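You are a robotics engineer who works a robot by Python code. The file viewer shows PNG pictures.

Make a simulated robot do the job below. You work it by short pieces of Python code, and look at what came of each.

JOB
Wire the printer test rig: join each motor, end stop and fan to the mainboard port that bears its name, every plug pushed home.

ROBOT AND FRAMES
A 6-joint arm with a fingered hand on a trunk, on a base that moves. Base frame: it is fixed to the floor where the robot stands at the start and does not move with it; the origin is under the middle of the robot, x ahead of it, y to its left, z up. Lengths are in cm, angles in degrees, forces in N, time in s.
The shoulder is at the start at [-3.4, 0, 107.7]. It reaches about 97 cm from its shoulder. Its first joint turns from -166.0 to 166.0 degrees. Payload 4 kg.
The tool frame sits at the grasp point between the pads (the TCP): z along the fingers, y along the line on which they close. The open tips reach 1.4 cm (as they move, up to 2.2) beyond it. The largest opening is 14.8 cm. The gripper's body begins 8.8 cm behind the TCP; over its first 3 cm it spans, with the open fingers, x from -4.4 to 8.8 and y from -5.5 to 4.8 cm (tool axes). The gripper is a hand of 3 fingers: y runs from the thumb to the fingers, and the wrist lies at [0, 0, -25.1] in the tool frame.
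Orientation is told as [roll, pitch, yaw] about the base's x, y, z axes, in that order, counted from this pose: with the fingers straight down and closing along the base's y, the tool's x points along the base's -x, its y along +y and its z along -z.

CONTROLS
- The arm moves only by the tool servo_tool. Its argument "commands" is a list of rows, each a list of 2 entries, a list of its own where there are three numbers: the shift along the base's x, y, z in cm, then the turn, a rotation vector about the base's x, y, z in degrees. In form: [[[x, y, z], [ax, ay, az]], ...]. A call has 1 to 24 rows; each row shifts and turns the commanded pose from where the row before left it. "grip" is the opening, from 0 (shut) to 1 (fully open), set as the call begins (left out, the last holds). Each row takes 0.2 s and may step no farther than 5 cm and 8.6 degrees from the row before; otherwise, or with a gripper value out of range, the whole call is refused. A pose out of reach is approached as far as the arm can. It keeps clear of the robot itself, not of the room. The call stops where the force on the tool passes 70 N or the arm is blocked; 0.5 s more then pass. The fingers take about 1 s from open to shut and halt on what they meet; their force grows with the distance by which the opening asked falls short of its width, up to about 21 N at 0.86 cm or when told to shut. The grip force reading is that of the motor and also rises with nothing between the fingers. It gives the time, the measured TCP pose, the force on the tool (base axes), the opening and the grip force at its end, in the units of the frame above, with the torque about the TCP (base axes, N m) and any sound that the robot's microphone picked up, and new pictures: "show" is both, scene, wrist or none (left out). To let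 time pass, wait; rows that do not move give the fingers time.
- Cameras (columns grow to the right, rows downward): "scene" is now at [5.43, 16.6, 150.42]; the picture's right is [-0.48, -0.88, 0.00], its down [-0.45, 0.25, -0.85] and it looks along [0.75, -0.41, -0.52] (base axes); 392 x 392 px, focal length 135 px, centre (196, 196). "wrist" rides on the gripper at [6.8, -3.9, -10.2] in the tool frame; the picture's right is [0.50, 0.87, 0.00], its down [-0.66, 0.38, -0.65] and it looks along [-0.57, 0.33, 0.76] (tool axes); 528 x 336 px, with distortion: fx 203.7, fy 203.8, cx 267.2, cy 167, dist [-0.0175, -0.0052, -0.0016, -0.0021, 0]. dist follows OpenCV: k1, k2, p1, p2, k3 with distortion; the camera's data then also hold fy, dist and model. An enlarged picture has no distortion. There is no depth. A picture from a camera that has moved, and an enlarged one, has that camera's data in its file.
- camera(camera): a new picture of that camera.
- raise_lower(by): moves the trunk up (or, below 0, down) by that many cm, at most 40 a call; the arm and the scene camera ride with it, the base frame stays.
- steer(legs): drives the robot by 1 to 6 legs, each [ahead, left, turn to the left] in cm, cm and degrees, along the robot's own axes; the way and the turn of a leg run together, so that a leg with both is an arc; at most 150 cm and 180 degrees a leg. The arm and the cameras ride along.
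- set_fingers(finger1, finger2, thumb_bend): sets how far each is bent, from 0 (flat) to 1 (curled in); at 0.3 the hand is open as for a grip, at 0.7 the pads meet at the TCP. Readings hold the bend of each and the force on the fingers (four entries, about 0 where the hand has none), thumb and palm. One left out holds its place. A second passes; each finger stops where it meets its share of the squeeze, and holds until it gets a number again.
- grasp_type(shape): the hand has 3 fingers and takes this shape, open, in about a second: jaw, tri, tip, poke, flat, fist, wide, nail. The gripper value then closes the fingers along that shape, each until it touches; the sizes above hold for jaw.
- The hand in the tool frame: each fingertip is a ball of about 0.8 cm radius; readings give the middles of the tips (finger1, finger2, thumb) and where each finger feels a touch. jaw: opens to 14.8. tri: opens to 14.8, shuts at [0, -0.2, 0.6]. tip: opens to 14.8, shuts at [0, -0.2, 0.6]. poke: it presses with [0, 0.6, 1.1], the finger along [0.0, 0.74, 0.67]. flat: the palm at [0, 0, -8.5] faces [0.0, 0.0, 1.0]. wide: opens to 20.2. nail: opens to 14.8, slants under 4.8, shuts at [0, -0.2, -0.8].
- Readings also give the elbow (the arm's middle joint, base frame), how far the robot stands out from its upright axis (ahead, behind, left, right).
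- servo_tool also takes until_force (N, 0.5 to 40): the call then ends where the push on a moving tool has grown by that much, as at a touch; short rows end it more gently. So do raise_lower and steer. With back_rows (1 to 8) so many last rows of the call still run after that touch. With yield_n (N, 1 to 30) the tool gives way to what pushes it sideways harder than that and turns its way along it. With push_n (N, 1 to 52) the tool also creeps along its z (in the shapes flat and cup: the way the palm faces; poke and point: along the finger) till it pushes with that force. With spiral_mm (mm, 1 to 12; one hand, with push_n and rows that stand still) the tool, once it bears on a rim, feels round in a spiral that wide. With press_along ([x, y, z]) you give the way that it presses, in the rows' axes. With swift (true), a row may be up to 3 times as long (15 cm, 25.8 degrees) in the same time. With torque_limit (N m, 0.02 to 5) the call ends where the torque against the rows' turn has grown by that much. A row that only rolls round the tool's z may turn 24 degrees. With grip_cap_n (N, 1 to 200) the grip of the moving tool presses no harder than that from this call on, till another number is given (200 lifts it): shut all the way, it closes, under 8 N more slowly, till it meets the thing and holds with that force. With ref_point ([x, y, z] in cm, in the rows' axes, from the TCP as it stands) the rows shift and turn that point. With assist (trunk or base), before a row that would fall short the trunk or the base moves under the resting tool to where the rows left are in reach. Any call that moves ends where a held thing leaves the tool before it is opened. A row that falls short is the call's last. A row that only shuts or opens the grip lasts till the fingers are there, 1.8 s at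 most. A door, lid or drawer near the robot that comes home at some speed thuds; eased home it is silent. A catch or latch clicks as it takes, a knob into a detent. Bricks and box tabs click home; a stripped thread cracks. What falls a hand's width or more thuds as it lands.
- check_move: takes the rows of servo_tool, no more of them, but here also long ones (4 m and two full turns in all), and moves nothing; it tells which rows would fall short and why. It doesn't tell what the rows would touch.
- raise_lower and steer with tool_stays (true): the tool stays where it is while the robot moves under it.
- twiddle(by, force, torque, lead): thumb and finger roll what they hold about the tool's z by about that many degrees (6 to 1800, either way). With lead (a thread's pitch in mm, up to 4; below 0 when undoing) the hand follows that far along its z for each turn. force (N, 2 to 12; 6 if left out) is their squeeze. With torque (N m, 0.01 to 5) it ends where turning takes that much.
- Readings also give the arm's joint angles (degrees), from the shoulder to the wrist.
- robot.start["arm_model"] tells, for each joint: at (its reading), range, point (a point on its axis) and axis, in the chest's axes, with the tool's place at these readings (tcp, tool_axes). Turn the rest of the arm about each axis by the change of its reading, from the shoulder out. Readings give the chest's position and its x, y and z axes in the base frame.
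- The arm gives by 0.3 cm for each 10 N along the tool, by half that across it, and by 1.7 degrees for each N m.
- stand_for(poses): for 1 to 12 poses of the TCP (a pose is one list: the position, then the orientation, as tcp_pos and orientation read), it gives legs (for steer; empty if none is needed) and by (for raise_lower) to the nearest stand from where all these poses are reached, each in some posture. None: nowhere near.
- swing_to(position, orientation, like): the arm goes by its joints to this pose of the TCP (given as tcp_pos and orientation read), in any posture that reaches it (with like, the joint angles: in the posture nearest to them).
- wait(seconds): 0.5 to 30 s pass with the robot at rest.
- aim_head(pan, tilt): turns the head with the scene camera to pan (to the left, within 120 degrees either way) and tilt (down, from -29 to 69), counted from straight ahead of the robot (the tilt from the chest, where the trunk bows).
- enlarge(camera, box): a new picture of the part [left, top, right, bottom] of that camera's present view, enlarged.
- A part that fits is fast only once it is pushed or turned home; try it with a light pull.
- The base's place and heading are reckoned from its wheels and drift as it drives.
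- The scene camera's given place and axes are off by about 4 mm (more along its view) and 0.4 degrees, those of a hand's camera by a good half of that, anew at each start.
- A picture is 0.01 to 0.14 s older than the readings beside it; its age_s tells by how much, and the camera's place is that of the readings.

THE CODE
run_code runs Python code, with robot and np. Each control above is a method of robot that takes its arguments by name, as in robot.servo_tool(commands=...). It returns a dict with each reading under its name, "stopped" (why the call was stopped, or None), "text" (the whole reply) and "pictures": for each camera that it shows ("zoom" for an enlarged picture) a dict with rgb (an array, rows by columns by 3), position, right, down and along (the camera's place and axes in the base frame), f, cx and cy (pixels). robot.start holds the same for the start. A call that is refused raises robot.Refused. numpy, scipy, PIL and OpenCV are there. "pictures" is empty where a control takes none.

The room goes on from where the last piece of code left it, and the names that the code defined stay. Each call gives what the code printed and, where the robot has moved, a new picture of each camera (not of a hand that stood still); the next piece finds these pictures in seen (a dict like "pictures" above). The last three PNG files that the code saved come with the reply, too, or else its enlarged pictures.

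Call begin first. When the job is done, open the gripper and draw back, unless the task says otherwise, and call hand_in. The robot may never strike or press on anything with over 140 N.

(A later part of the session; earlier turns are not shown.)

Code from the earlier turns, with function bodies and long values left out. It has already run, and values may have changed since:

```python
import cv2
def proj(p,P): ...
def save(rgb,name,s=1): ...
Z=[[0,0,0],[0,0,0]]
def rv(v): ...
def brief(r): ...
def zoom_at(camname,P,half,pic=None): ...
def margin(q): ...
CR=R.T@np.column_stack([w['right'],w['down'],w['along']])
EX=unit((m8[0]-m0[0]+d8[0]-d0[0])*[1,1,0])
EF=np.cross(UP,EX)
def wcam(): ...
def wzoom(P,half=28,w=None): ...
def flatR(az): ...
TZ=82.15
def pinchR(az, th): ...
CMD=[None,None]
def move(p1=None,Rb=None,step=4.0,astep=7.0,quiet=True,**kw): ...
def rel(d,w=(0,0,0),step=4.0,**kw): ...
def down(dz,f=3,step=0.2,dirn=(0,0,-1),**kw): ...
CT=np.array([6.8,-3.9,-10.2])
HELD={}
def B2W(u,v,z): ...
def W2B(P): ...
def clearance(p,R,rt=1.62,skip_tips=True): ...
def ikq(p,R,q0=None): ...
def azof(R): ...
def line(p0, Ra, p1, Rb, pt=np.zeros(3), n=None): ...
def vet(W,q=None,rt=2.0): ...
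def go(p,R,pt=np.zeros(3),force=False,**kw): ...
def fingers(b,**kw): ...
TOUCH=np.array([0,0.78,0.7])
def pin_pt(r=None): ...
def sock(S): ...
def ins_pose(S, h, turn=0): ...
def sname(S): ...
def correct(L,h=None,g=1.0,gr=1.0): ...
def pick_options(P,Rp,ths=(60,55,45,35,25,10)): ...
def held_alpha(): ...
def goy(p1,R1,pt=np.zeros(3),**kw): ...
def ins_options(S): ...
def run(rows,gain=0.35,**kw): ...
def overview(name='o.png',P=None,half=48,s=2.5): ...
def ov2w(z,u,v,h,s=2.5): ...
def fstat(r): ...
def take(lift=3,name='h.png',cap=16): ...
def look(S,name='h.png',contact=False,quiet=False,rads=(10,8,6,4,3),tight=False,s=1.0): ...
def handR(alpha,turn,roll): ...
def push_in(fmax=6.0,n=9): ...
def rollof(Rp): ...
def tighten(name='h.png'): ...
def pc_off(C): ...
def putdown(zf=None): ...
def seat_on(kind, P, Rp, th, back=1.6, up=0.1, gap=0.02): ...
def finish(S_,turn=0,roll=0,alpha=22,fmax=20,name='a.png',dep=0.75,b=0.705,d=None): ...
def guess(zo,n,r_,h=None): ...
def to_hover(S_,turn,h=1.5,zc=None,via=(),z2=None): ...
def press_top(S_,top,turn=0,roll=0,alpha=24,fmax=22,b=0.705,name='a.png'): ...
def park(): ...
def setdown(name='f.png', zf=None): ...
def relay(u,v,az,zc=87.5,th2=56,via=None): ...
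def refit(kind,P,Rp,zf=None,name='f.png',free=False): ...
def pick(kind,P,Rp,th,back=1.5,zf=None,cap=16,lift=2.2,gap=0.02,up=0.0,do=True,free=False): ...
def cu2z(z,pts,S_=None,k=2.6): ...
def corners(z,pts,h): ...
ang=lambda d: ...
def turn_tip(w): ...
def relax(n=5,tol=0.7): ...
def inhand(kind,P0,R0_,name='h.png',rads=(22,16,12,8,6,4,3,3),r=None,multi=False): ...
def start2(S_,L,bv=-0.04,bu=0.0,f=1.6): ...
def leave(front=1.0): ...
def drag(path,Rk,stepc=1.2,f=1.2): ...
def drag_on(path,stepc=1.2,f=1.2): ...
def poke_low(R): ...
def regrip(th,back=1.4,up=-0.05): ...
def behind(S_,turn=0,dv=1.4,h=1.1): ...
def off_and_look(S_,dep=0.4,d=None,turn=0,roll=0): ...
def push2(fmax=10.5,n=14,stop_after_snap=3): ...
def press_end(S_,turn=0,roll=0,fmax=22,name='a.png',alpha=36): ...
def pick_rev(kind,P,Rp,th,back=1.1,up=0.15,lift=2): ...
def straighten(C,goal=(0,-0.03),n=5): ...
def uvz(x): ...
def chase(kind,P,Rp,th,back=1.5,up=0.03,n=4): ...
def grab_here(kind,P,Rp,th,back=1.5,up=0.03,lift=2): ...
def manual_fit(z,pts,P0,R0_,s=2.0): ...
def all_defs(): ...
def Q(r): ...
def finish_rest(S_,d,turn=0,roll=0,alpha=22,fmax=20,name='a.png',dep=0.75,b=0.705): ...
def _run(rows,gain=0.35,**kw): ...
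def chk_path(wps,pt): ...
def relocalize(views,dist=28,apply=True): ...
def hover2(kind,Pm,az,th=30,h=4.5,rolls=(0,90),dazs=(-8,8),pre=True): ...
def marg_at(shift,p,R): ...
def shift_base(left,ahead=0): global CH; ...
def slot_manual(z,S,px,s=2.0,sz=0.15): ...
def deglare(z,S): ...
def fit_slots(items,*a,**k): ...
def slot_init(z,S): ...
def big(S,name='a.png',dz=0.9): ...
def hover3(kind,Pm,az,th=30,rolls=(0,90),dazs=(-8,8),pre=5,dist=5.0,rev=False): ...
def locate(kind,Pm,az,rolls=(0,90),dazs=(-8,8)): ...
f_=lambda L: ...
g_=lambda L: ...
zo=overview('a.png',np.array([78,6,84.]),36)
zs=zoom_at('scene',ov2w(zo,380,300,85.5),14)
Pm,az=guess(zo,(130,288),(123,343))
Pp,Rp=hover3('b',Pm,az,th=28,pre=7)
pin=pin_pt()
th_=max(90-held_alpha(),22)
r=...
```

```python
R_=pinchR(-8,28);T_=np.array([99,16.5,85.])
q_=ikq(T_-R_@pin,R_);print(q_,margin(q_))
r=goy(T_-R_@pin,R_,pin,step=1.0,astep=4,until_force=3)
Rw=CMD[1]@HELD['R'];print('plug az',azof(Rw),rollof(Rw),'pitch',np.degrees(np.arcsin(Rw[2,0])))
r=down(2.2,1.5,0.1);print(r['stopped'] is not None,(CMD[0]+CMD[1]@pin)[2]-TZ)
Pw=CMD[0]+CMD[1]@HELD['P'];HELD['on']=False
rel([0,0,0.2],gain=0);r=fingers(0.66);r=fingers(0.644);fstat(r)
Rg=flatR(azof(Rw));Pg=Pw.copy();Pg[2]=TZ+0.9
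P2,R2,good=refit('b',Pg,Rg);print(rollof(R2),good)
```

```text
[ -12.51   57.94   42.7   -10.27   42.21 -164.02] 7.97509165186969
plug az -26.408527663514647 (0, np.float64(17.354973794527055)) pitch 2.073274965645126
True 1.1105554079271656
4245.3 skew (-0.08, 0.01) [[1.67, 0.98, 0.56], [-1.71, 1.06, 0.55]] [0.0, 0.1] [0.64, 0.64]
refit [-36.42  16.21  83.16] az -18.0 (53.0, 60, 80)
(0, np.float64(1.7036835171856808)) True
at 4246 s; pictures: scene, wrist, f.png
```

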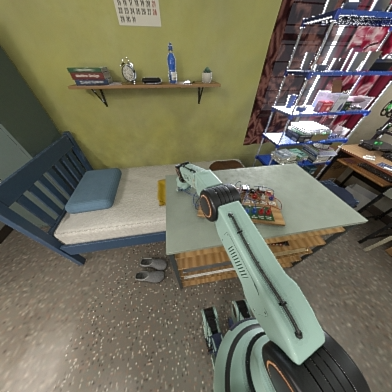

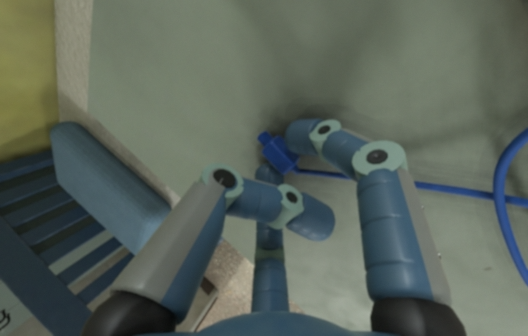

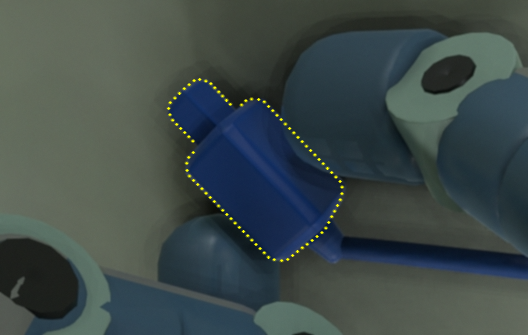

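```python
fingers(0.628)
az=azof(R2);R_=pinchR(az,55);G_=P2-1.4*R2[:,0]+[0,0,0.5]
print(vet(line(CMD[0],CMD[1],G_-R_@TOUCH,R_,TOUCH)))
r=go(G_-R_@TOUCH,R_,TOUCH,step=0.3,astep=2,force=True,until_force=3);print(r['stopped'],r['finger forces'][:2])
P3,R3,good=refit('b',P2,R2);print(rollof(R3),good)
assert good and rollof(R3)[0]==0
seat_on('b',P3,R3,55,1.38,up=-0.05)
P3,R3,good=refit('b',P3,R3);tp=CMD[0]+CMD[1]@TOUCH;e_=P3-1.38*R3[:,0]-tp;print('touch in plug',R3.T@(tp-P3),good);e_[2]=0
if good and np.linalg.norm(e_)>0.18: rel([0,0,0.15],gain=0);rel(e_,gain=0);rel([0,0,-0.15],gain=0)
take(lift=2.2)
tighten();tighten()
```

```text
{'ok': True, 'margin': 12, 'clear': 7.0, 'table': 1.17, 'jump': 13, 'q': array([ -17.,   51.,   75., -110.,   23.,  -56.])}
None [0.0, 0.1]
refit [-36.46  16.03  83.05] az -16.5 (44.0, 47, 69)
(0, np.float64(0.23475179130645074)) True
touch in plug [-1.28  0.    0.06] z 83.11 [[1.81, 0.95, 0.64], [-1.84, 1.08, 0.44]]
refit [-36.38  15.98  83.04] az -15.2 (49.0, 53, 71)
touch in plug [-1.29  0.07  0.  ] True
b 0.671 [[1.13, 0.33, 0.52], [-1.24, 0.32, 0.48]] [6.4, 6.4]
in hand alpha 38.2 off [-0.   2.5  1.5] pinch in plug [-1.53 -0.03  0.03] [(53.0, 58, 97)] N [6.5, 6.4] 
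skew (0.01, 0.04)
4264.9 skew (-0.03, -0.08) [[1.05, 0.15, 0.36], [-1.19, 0.18, 0.44]] [8.7, 8.7] [0.7, 0.69]
in hand alpha 39.7 off [-0.   2.2  0.8] pinch in plug [-1.53 -0.01  0.  ] [(55.0, 59, 99)] N [8.7, 8.8] 
4266.6 skew (0.08, -0.19) [[1.05, 0.12, 0.26], [-1.29, 0.04, 0.45]] [10.3, 10.3] [0.7, 0.69]
in hand alpha 40.6 off [-0.   1.7  0.9] pinch in plug [-1.53  0.02  0.09] [(55.0, 60, 99)] N [10.3, 10.2]
at 4267 s; pictures: scene, wrist, f.png, h.png
```

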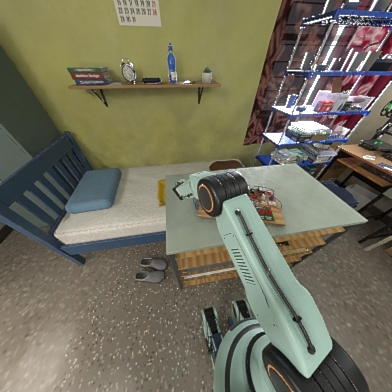

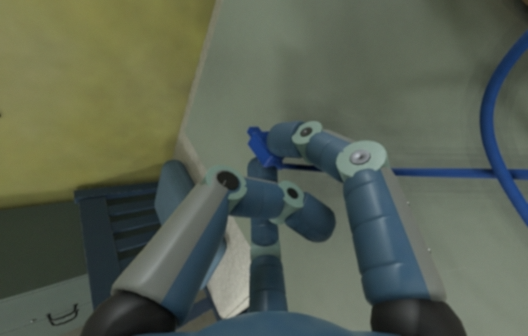

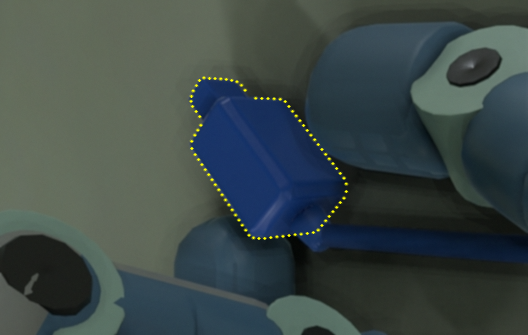

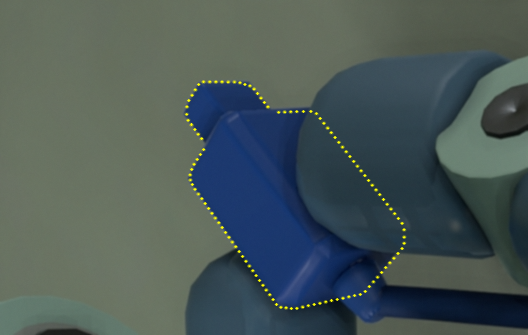

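```python
pin=pin_pt()
for az_,th_,T_ in ((-25,45,[94,19,89]),(-55,15,[82,22,96]),(-130,0,[76,18,103]),(-195,-12,[72,11,107])):
    R_=pinchR(az_,th_);r=goy(np.array(T_,float)-R_@pin,R_,pin,step=1.5,astep=5,until_force=3)
    print(r['contact_force'],r['finger forces'][:2],r['stopped'])
    if r['stopped']:break
save(wcam()['rgb'],'b.png',1.5)
zo=overview('a.png',np.array([78,6,90.]),36)
```

```text
[0.2, -0.5, 0.4] [10.2, 10.2] None
[0.4, 0.1, -0.1] [10.3, 10.4] None
[-0.2, 0.4, 0.5] [10.3, 10.3] None
[-0.6, 0.3, -0.3] [10.3, 10.3] None
at 4285 s; pictures: scene, wrist, b.png, a.png
```

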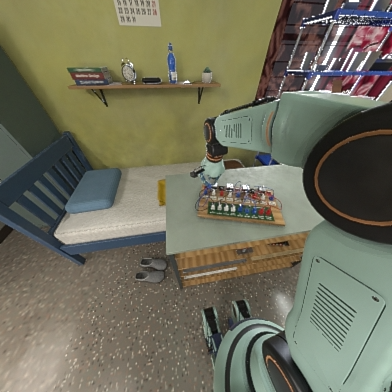

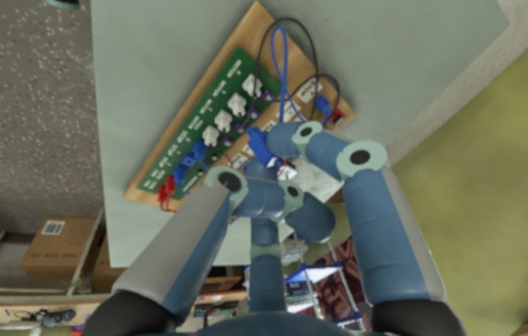

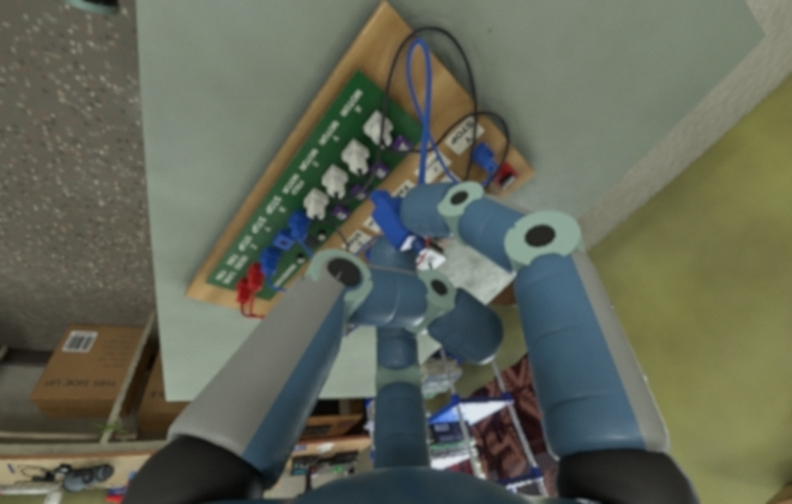

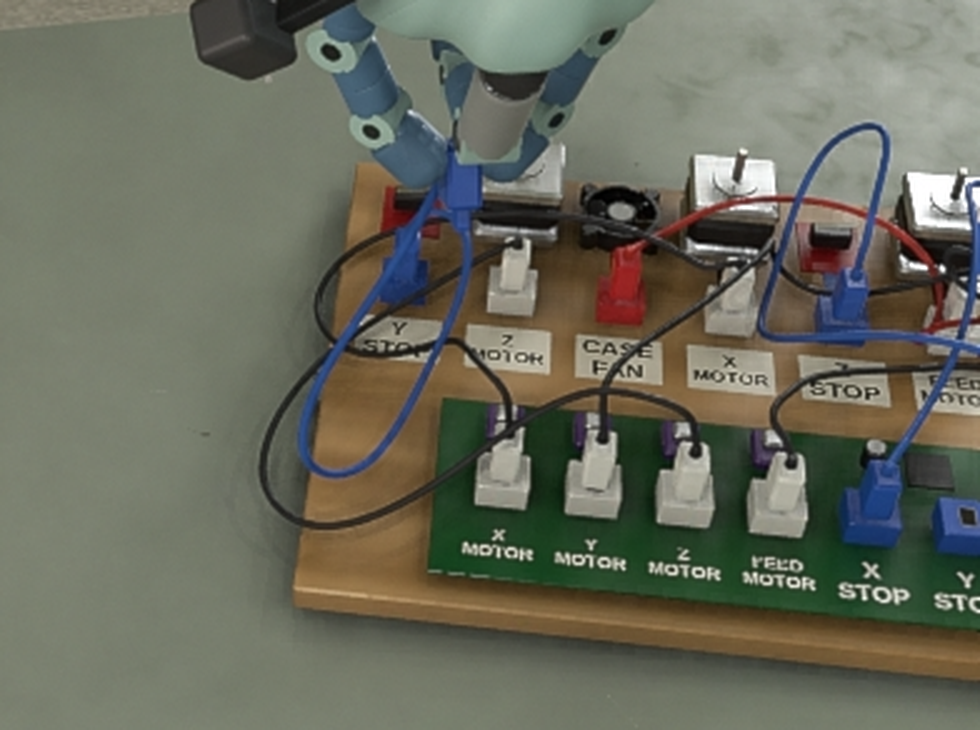

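```python
R_=pinchR(-205,-12)
r=goy(np.array([66,0,105.])-R_@pin,R_,pin,step=1.2,astep=4,until_force=3);print(r['contact_force'],r['stopped'])
zo=overview('b.png',np.array([74,0,92.]),36)
r=shift_base(-40)
S=('M',5);print(sname(S));ins_options(S)
zo=overview('a.png',np.array([72,-2,90.]),36)
```

```text
[-0.9, 0.1, 0.2] None
[14.69, -23.56, -9.3] None [65.94, 0.68, 105.45] [-40.5, 22.9, 0.0, 75.2, -17.7, 68.1, 60.5] [10.2, 10.2]
Y STOP
0 (array([-37.,  25., 115., -84.,  39., 126.]), 32) (0.78, 6.22) thumb side [ 0.  -0.8]
180 (array([ -13.,   56.,   48.,   20.,  101., -151.]), 14) (0.79, 6.22) thumb side [-0.   0.8]
at 4299 s; pictures: scene, wrist, b.png, a.png
```

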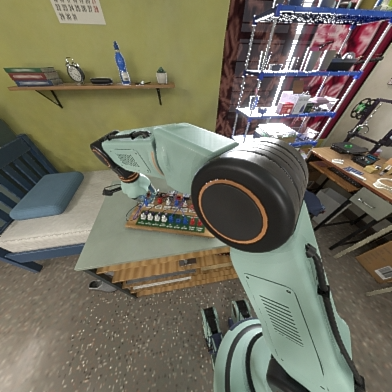

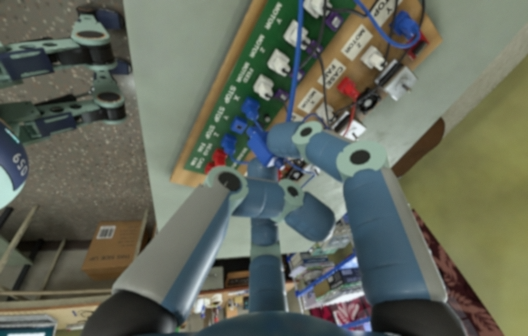

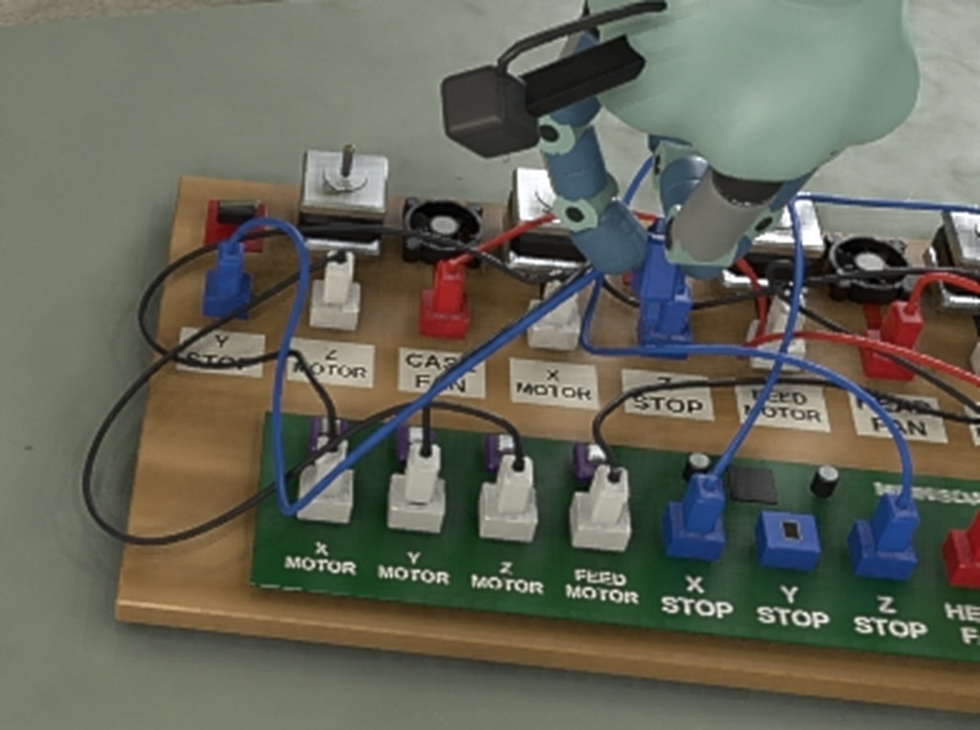

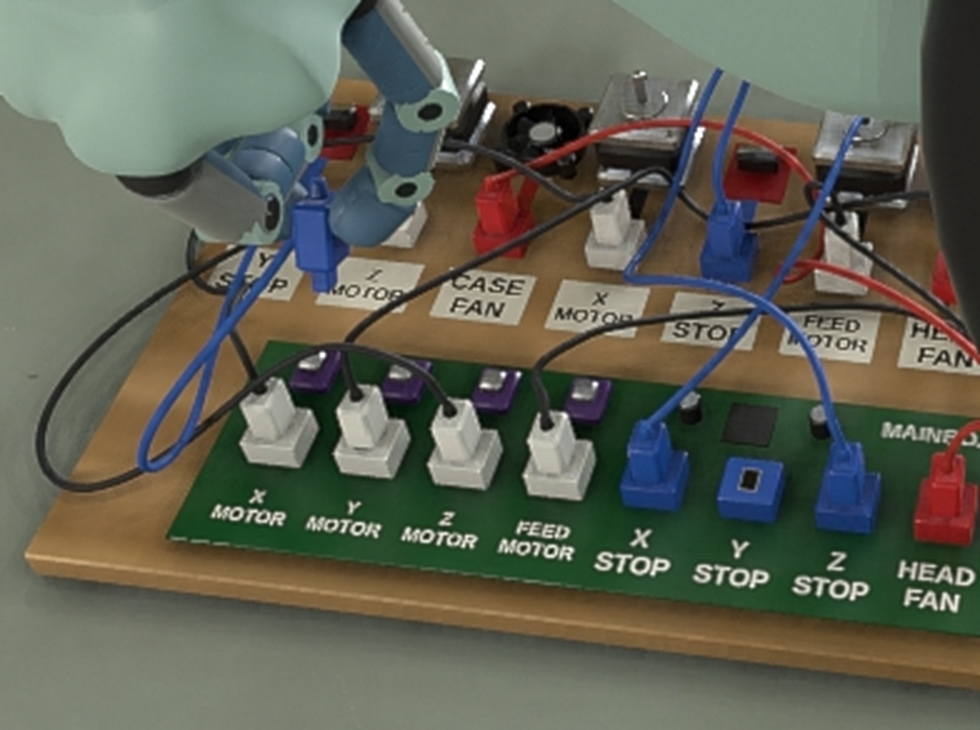

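```python
r=to_hover(S,0,h=4.0,zc=104,z2=99)
print(r['contact_force'],r['finger forces'][:2])
save(wcam()['rgb'],'b.png',1.5)
p_,R_=ins_pose(S,1.5,0);p_=p_+np.array([0.05,0.3,0])
go(np.r_[(p_-0.5*EF)[:2],CMD[0][2]],R_,step=1,force=True)
r=go(p_-0.5*EF,R_,step=0.6,until_force=3,force=True)
r=go(p_,R_,step=0.5,until_force=3,force=True);brief(r)
L=look(S,'h.png',tight=True,s=1.5)
```

```text
in hand alpha 41.4 off [ 0.  -0.7  3.3] pinch in plug [-1.54  0.01  0.09] [(50.0, 60, 99)] N [9.9, 10.2] 
[0.5, -0.5, -0.1] [10.1, 10.3]
tcp [65.28, -10.76, 90.03] o [41.7, -1.8, -114.8] F [0.1, 0.8, 0.8] w 3.64 gf 9.7 J [-37.5, 22.6, 0.0, 116.7, -86.2, 38.2, 125.0] stop None
tip-slot [ 0.16 -0.11  1.6 ] rot [-0.3  0.   0.3] alpha 42.1 plug (43.0, 48, 77) slots [(36, 36)] init 0.97 shift [ 0.18  0.46 -0.16]
at 4308 s; pictures: scene, wrist, b.png, h.png
```

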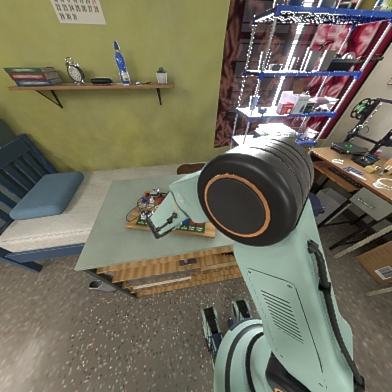

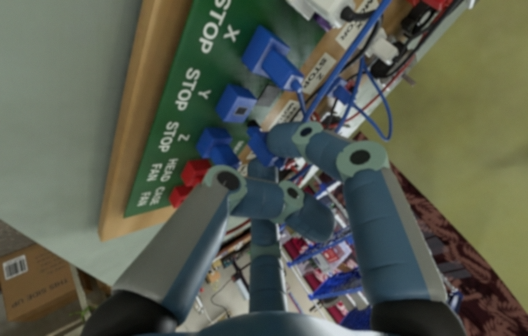

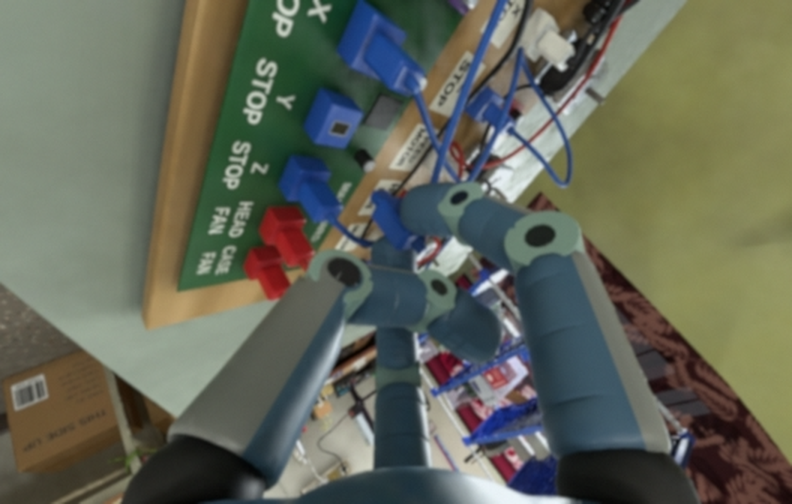

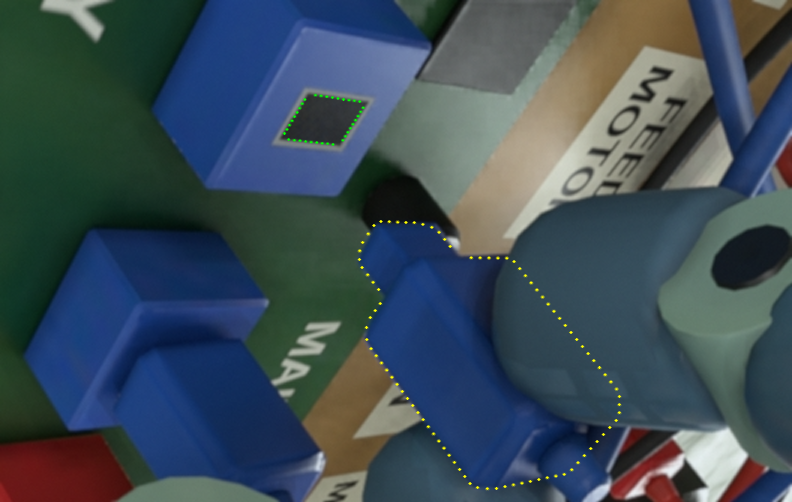

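```python
correct(L,0.9,g=1.0);L=look(S,'h.png',tight=True)
z=start2(S,L,bv=0.03);zq=big(S)
```

```text
tip-slot [ 0.04 -0.07  0.9 ] rot [-0.6  0.2  0.1] alpha 42.3 plug (35.0, 40, 77) slots [(36, 36)] init 0.97 shift [ 0.24  0.46 -0.1 ]
push [(88.33, 0.7), (88.28, 1.3), (88.3, 3.5)] F uv [-0.1 -0.5] skew (-0.02, 0.03) [10.8, 10.8]
beyond rim by 0.17
at 4315 s; pictures: scene, wrist, h.png, a.png
```

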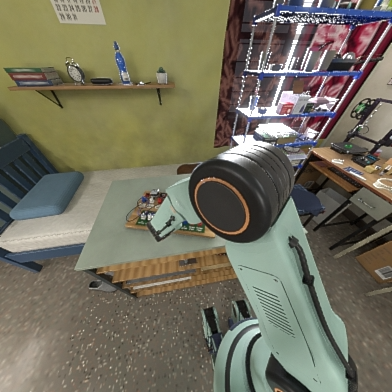

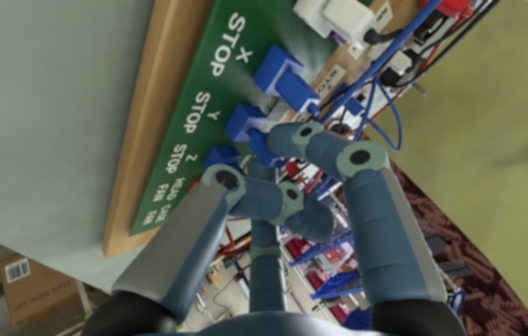

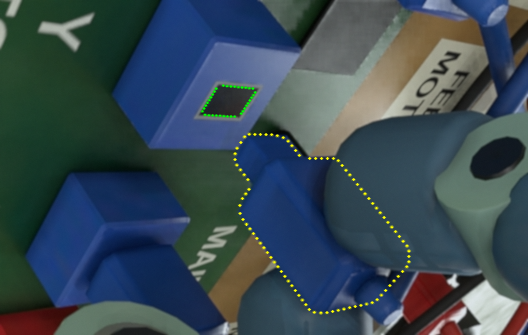

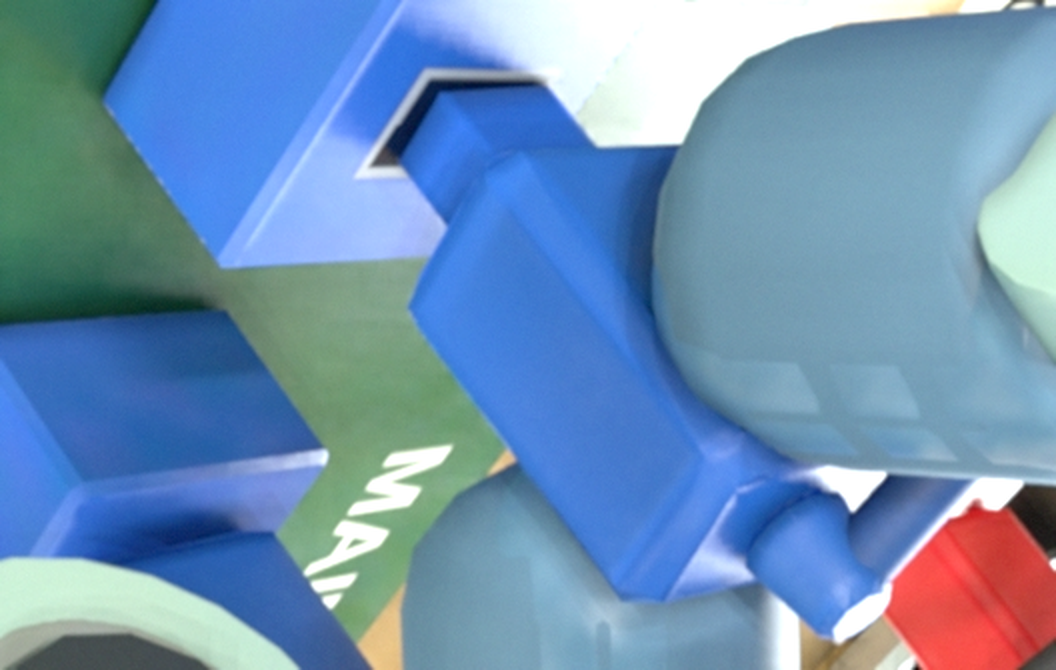

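```python
def nudge2(du,dv,dyaw=0,f=1.6):
    run([[[0,0,0.22],[0,0,0]]]*2,gain=0)
    tip_t=HELD['P']+0.8*HELD['R'][:,0];tip=CMD[0]+CMD[1]@tip_t;Rn=rv([0,0,dyaw])@CMD[1]
    move(tip+du*EX+dv*EF-Rn@tip_t,Rn,step=0.5,astep=2,gain=0)
    run([[[0,0,-0.1],[0,0,0]],Z],gain=0);push_in(f,7);return big(S)
zq=nudge2(0,-0.10,-4.0)
```

```text
push [(88.4, 0.1), (88.3, 0.7), (88.28, 1.6), (88.28, 3.1)] F uv [-0.  -0.2] skew (-0.2, -0.11) [10.4, 10.8]
at 4322 s; pictures: scene, wrist, a.png
```

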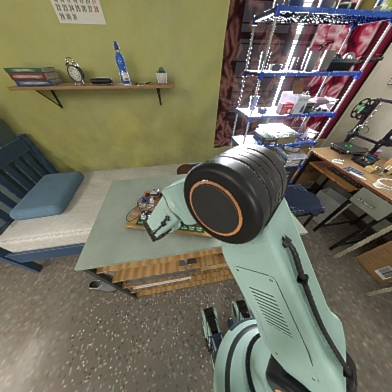

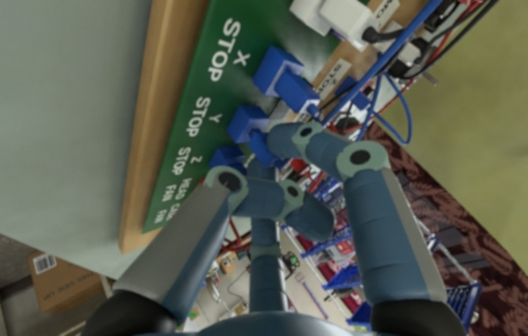

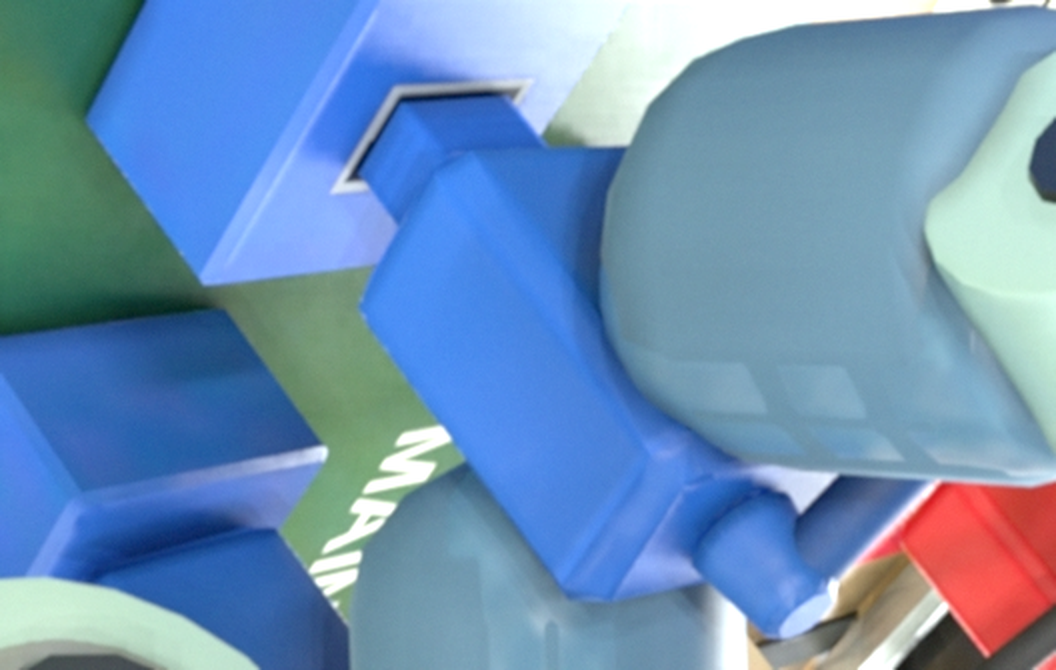

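```python
rel(0.02*EX,gain=0)
sn=push2(5.5,6,2);zq=big(S,'b.png')
sn=push2(10.3,12,2);zq=big(S)
```

```text
push [(88.23, 4.0, -0.0), (88.0, 4.9, -0.6), (87.98, 5.6, -0.0)] F uv [ 0.1 -0. ] skew (-0.2, -0.13) [10.9, 11.1] no snap
  [ heard: snap ]
push [(88.16, 6.3, -0.3), (87.88, 7.1, -0.4), (87.85, 7.8, -0.7), (87.93, 7.9, -0.8), (87.8, 9.7, -0.8), (87.52, 7.0, -0.6), (87.52, 7.0, -0.8), (87.37, 7.6, -0.2)] F uv [-0.7 -0.2] skew (-0.15, 0.0) [11.9, 11.0] snap
at 4333 s; pictures: scene, wrist, b.png, a.png
```

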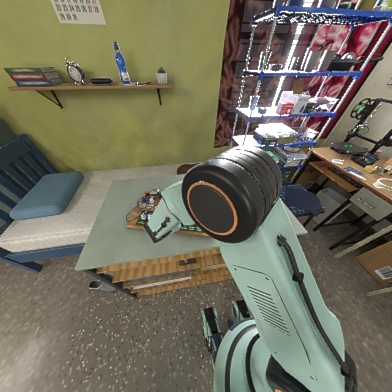

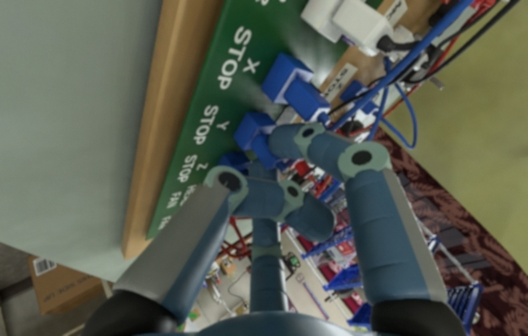

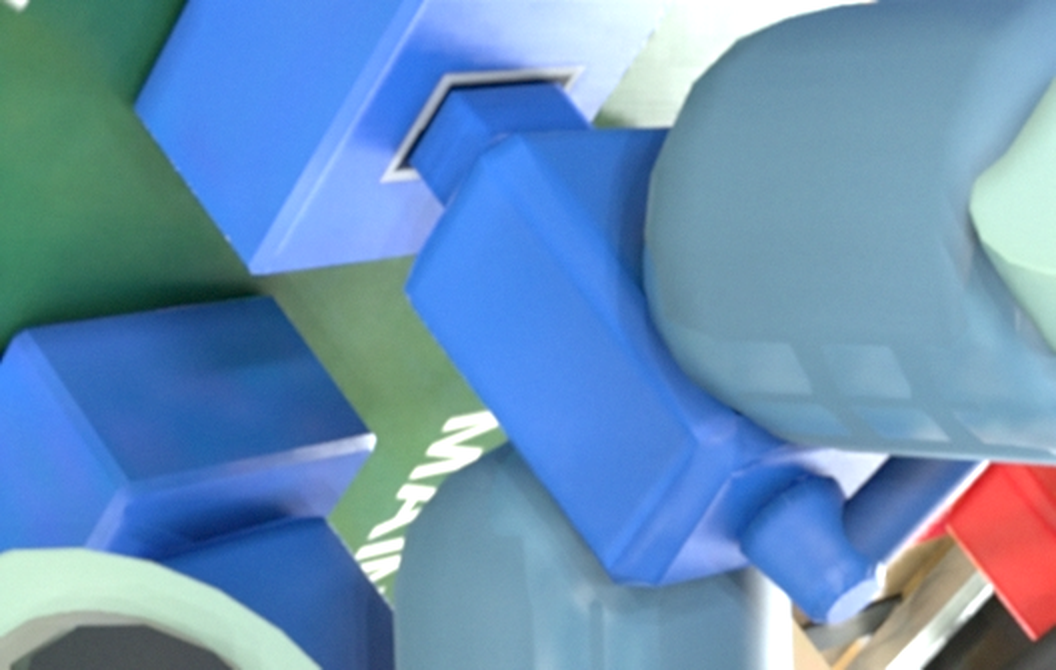

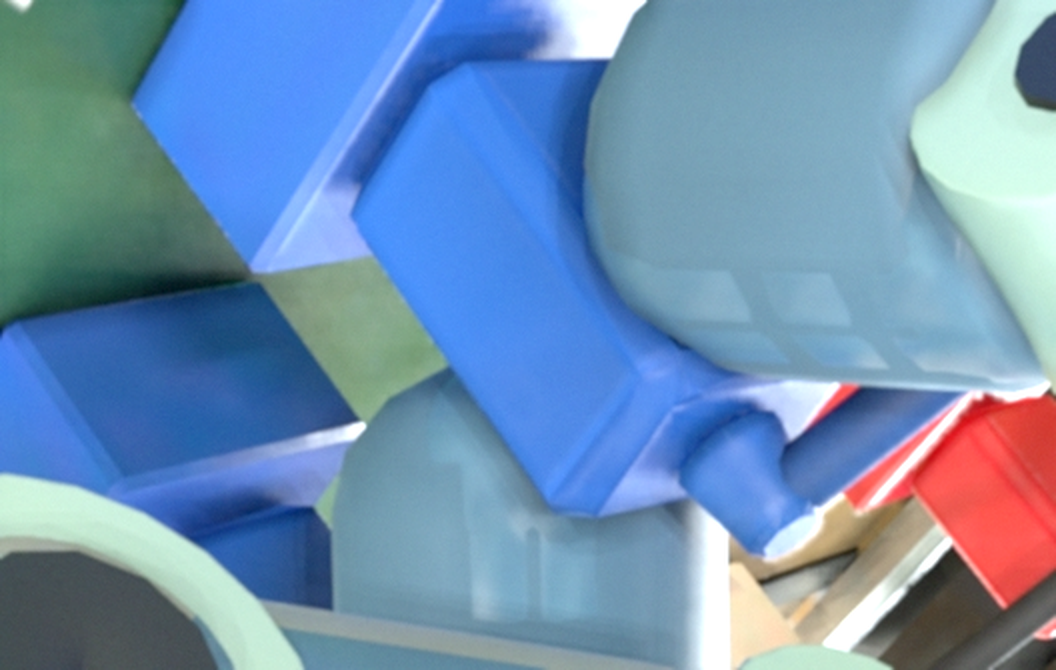

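```python
finish(S,alpha=22,fmax=16,d=np.array([0.2,0.47,0]))
```

```text
hand-based minus vision-based top [-0.01  0.01]
[[0.75, 0.37, 0.61], [-0.77, 0.42, 0.55]] [0.1, 0.0]
touch True PC-top [-0.    0.01  0.71] [0.0, 0.3, 2.2] [[0.75, 0.37, 0.61], [-0.77, 0.42, 0.55]] [0.0, 0.0]
[(-0.03, 2.3), (0.22, 4.5), (0.13, 5.0), (0.32, 6.1), (0.11, 11.8), (0.35, 13.2), (0.28, 15.0), (0.08, 19.5)] Fuv [ 1.9 -3.9] [[0.79, 0.47, 0.7], [-0.64, 0.75, 0.73]] [16.7, 7.9]
[-0.04 -0.12  0.64]
at 4362 s; pictures: scene, wrist, b.png, a.png
```

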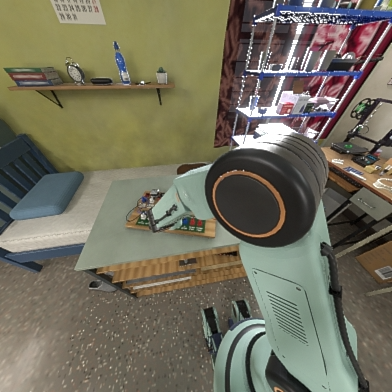

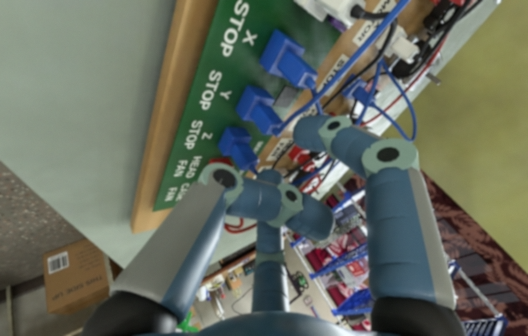

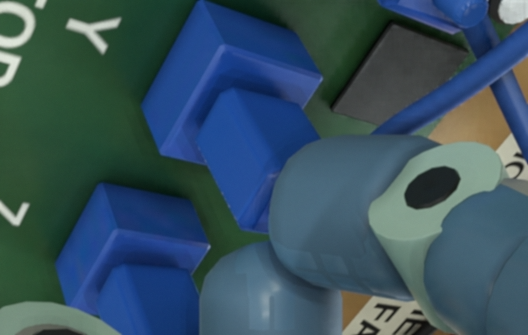

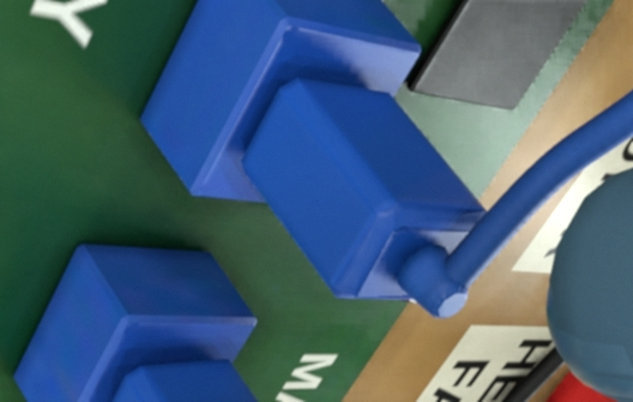

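```python
leave()
robot.wait(seconds=3)
zo=overview('a.png',B2W(0,7,86),38,s=3.0)
zs1=zoom_at('scene',B2W(-12,6,87),23);save(zs1['rgb'],'b.png',2.6)
zs2=zoom_at('scene',B2W(11,6,87),26);save(zs2['rgb'],'c.png',2.6)
```

```text
at 4376 s; pictures: scene, wrist, a.png, b.png, c.png
```

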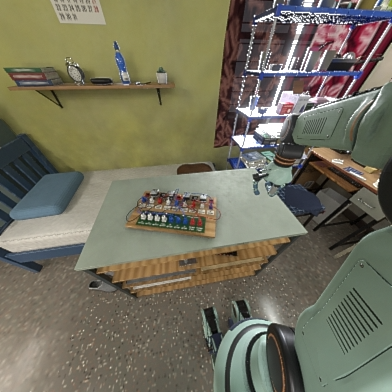

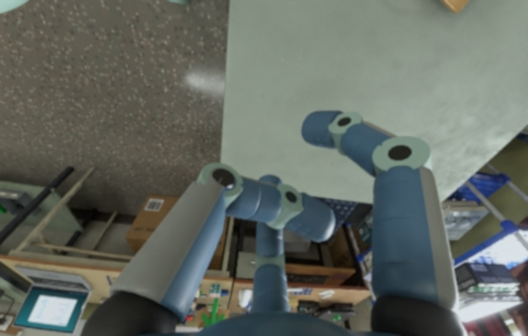

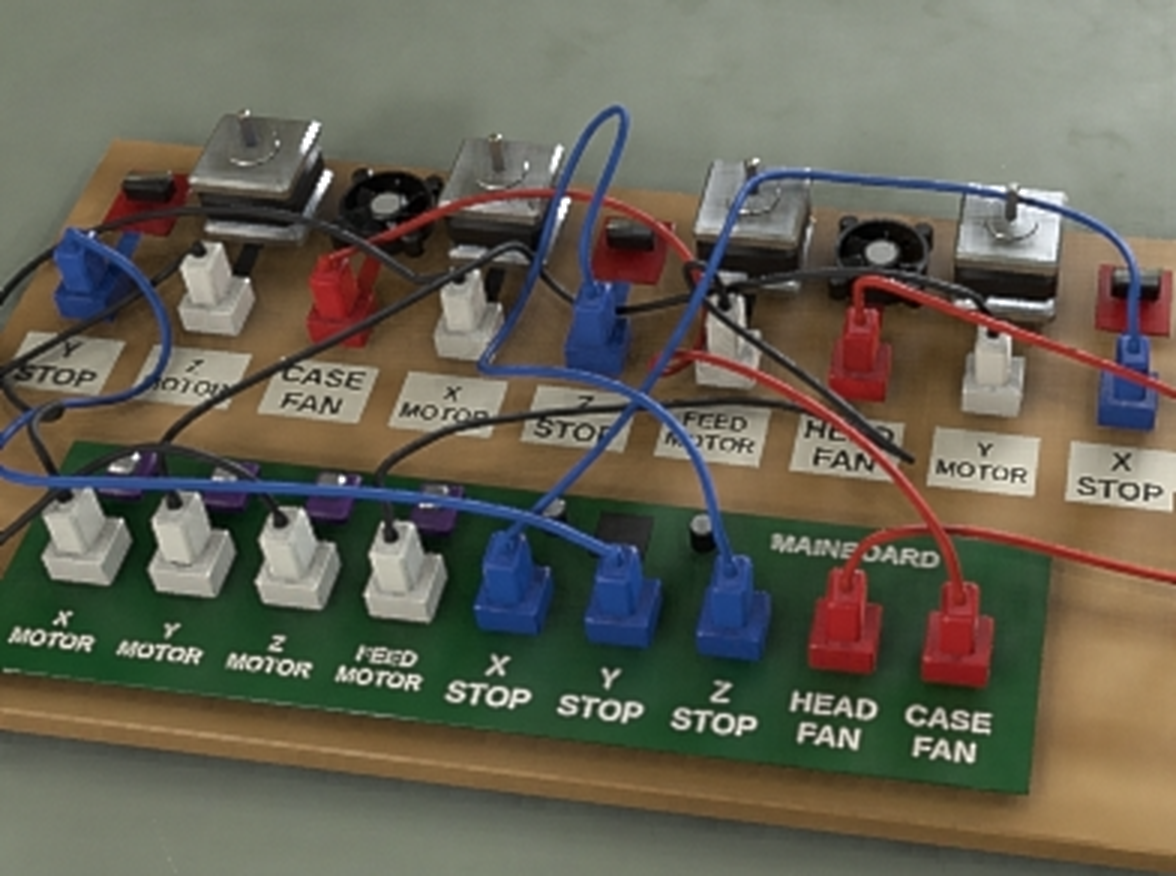

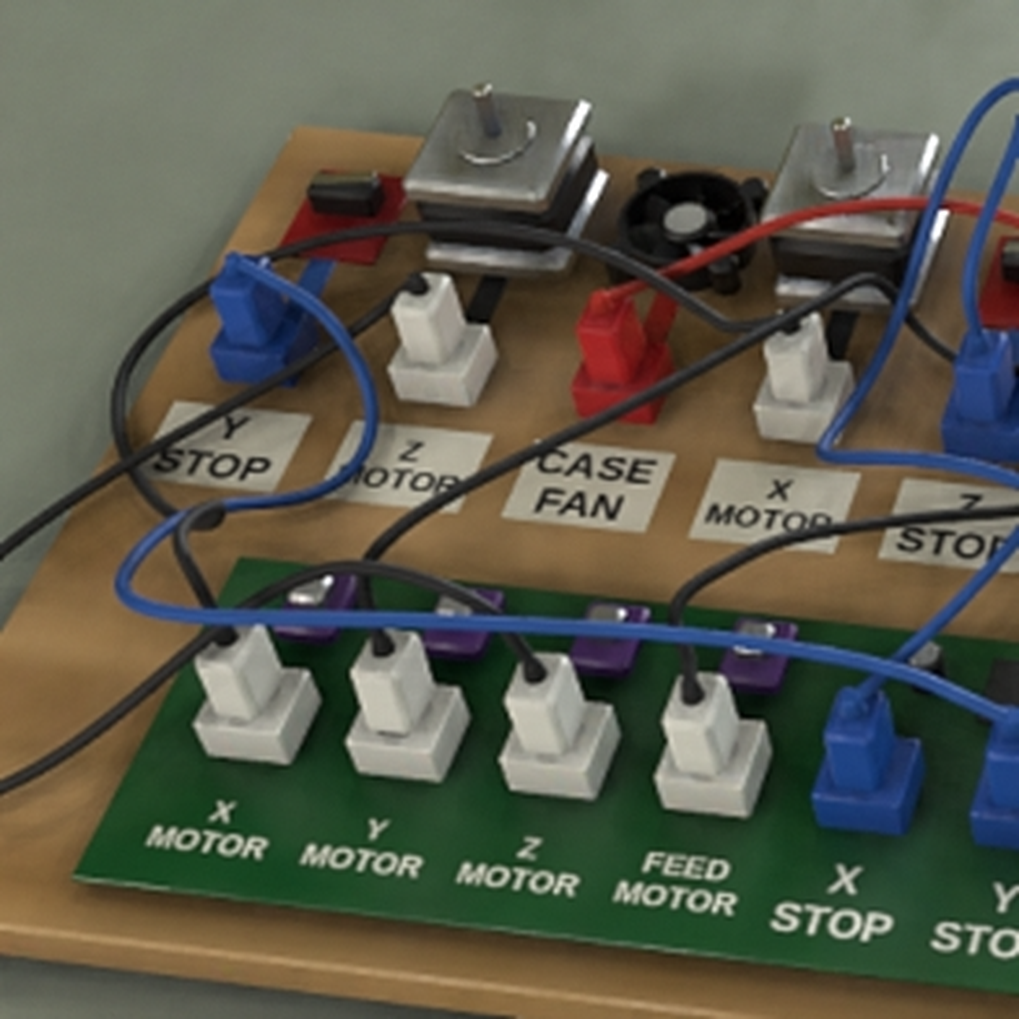

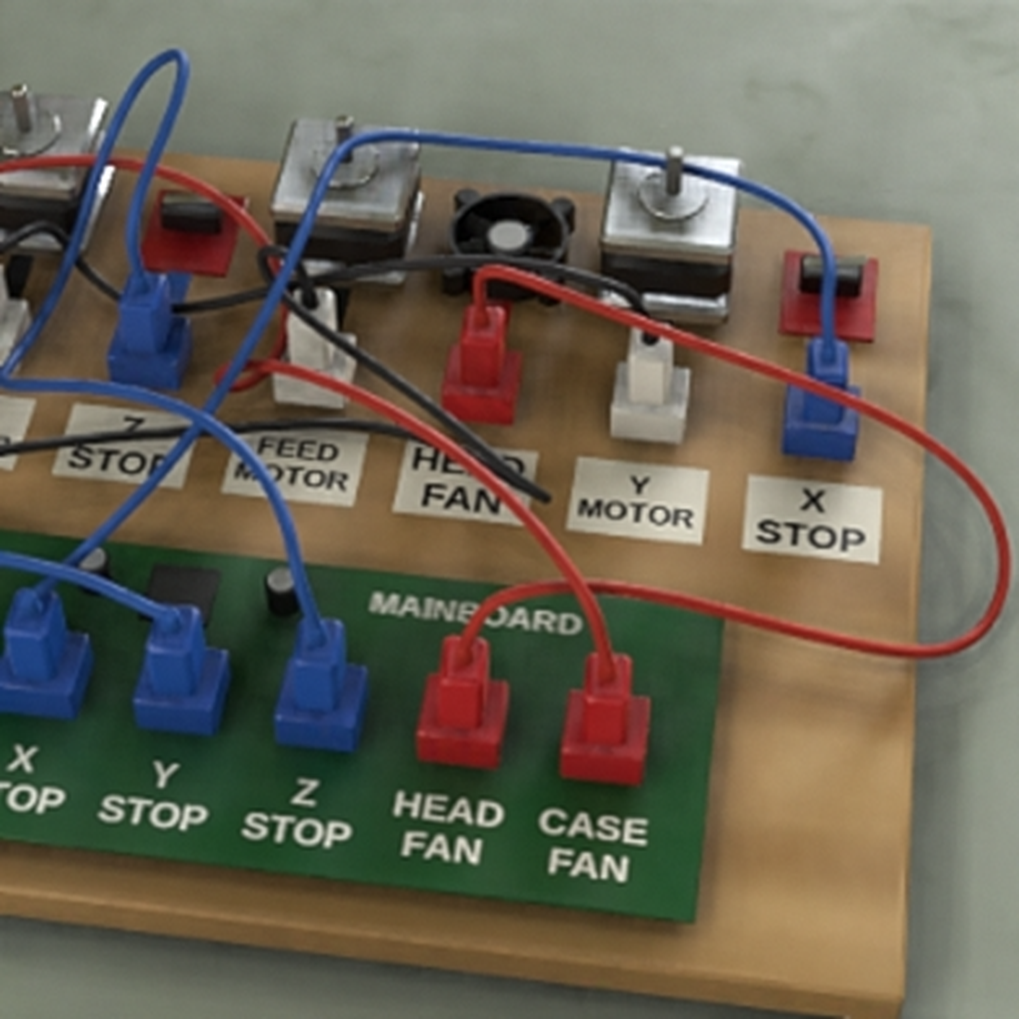

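```python
def cam_at(C,R): return np.array(C)-R@CT
R_=pinchR(-118,62)
for u_ in (-10,0,10):
    p_=cam_at(B2W(u_-5,-19.5,92.0),R_);q_=ikq(p_,R_);print(W2B(p_),None if q_ is None else (q_.round(),round(margin(q_))),clearance(p_,R_,3))
print(CT, (R_@CR)[:,2]@EX,(R_@CR)[:,2]@EF,(R_@CR)[2,2])
save(zs1['rgb'],'a.png')
```

```text
[ -7.8  -12.72  83.77] None (1.44, -0.36)
[  2.2  -12.72  83.77] (array([-45.,  66.,  54., -30., 113., -19.]), 2) (1.44, -0.36)
[ 12.2  -12.72  83.77] (array([-40.,  52.,  83., -31.,  97., -14.]), 18) (1.44, -0.36)
[  6.8  -3.9 -10.2] 0.5168544164025408 0.5638791466565625 -0.6441238469510783
at 4376 s; pictures: a.png
```

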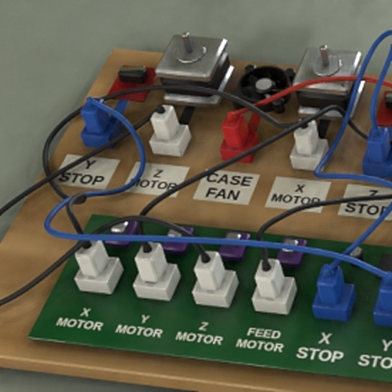

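```python
R_=handR(58,0,0)
for u_ in (-10,-3,4,11,18):
    p_=B2W(u_,-8,89.5);q_=ikq(p_,R_);print(u_,W2B(p_+R_@CT),None if q_ is None else (q_.round(),round(margin(q_))),clearance(p_,R_,3))
fingers(0.6)
goy(B2W(-6,-12,102),handR(12,0,0),step=3.5)
r=goy(B2W(-6,-8,94),R_,step=2,until_force=4)
r=go(B2W(-6,-8,89.5),R_,step=1,until_force=3);brief(r)
def lowlook(ks,name,row='M',half=17,dz=0.6):
    w=wcam();ims=[]
    for k in ks:
        u,v=proj(w,sock((row,k))+[0,0,dz])
        if not(25<u<503 and 18<v<318):print('skip',k,round(u),round(v));continue
        z=wzoom(sock((row,k))+[0.15,0.4,dz],half+10,w);im=z['rgb'][:,100:428].astype(float);im=np.clip((im/np.percentile(im,97))**0.85*240,0,255).astype(np.uint8).copy()
        cv2.putText(im,row+str(k)+' '+sname((row,k)),(4,16),0,0.55,(255,255,0),1);ims.append(im)
    if ims:
        h=min(i.shape[0] for i in ims);save(np.hstack([i[:h] for i in ims]),name,1.3 if len(ims)<4 else 1)
lowlook([0,1,2],'a.png')
```

```text
-10 [-16.8  -18.72  91.6 ] (array([-57.,  40., 101., -87.,  63., 140.]), 32) (5.32, 6.36)
-3 [ -9.8  -18.72  91.6 ] (array([-54.,  33., 115., -94.,  61., 149.]), 23) (5.32, 6.36)
4 [ -2.8  -18.72  91.6 ] (array([ -51.,   28.,  128., -101.,   61.,  157.]), 15) (5.32, 6.36)
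11 [  4.2  -18.72  91.6 ] (array([ -47.,   23.,  140., -109.,   61.,  166.]), 6) (5.32, 6.36)
18 [ 11.2  -18.72  91.6 ] (array([ -40.,   19.,  150., -119.,   62.,  174.]), -3) (5.32, 6.36)
tcp [63.08, 1.2, 89.49] o [58.1, 0.0, -117.6] F [-0.1, -0.1, 0.0] w 3.71 gf 0.0 J [-55.5, 35.9, 0.0, 109.5, -91.4, 61.8, 145.6] stop None
skip 0 359 2
at 4387 s; pictures: scene, wrist, a.png
```

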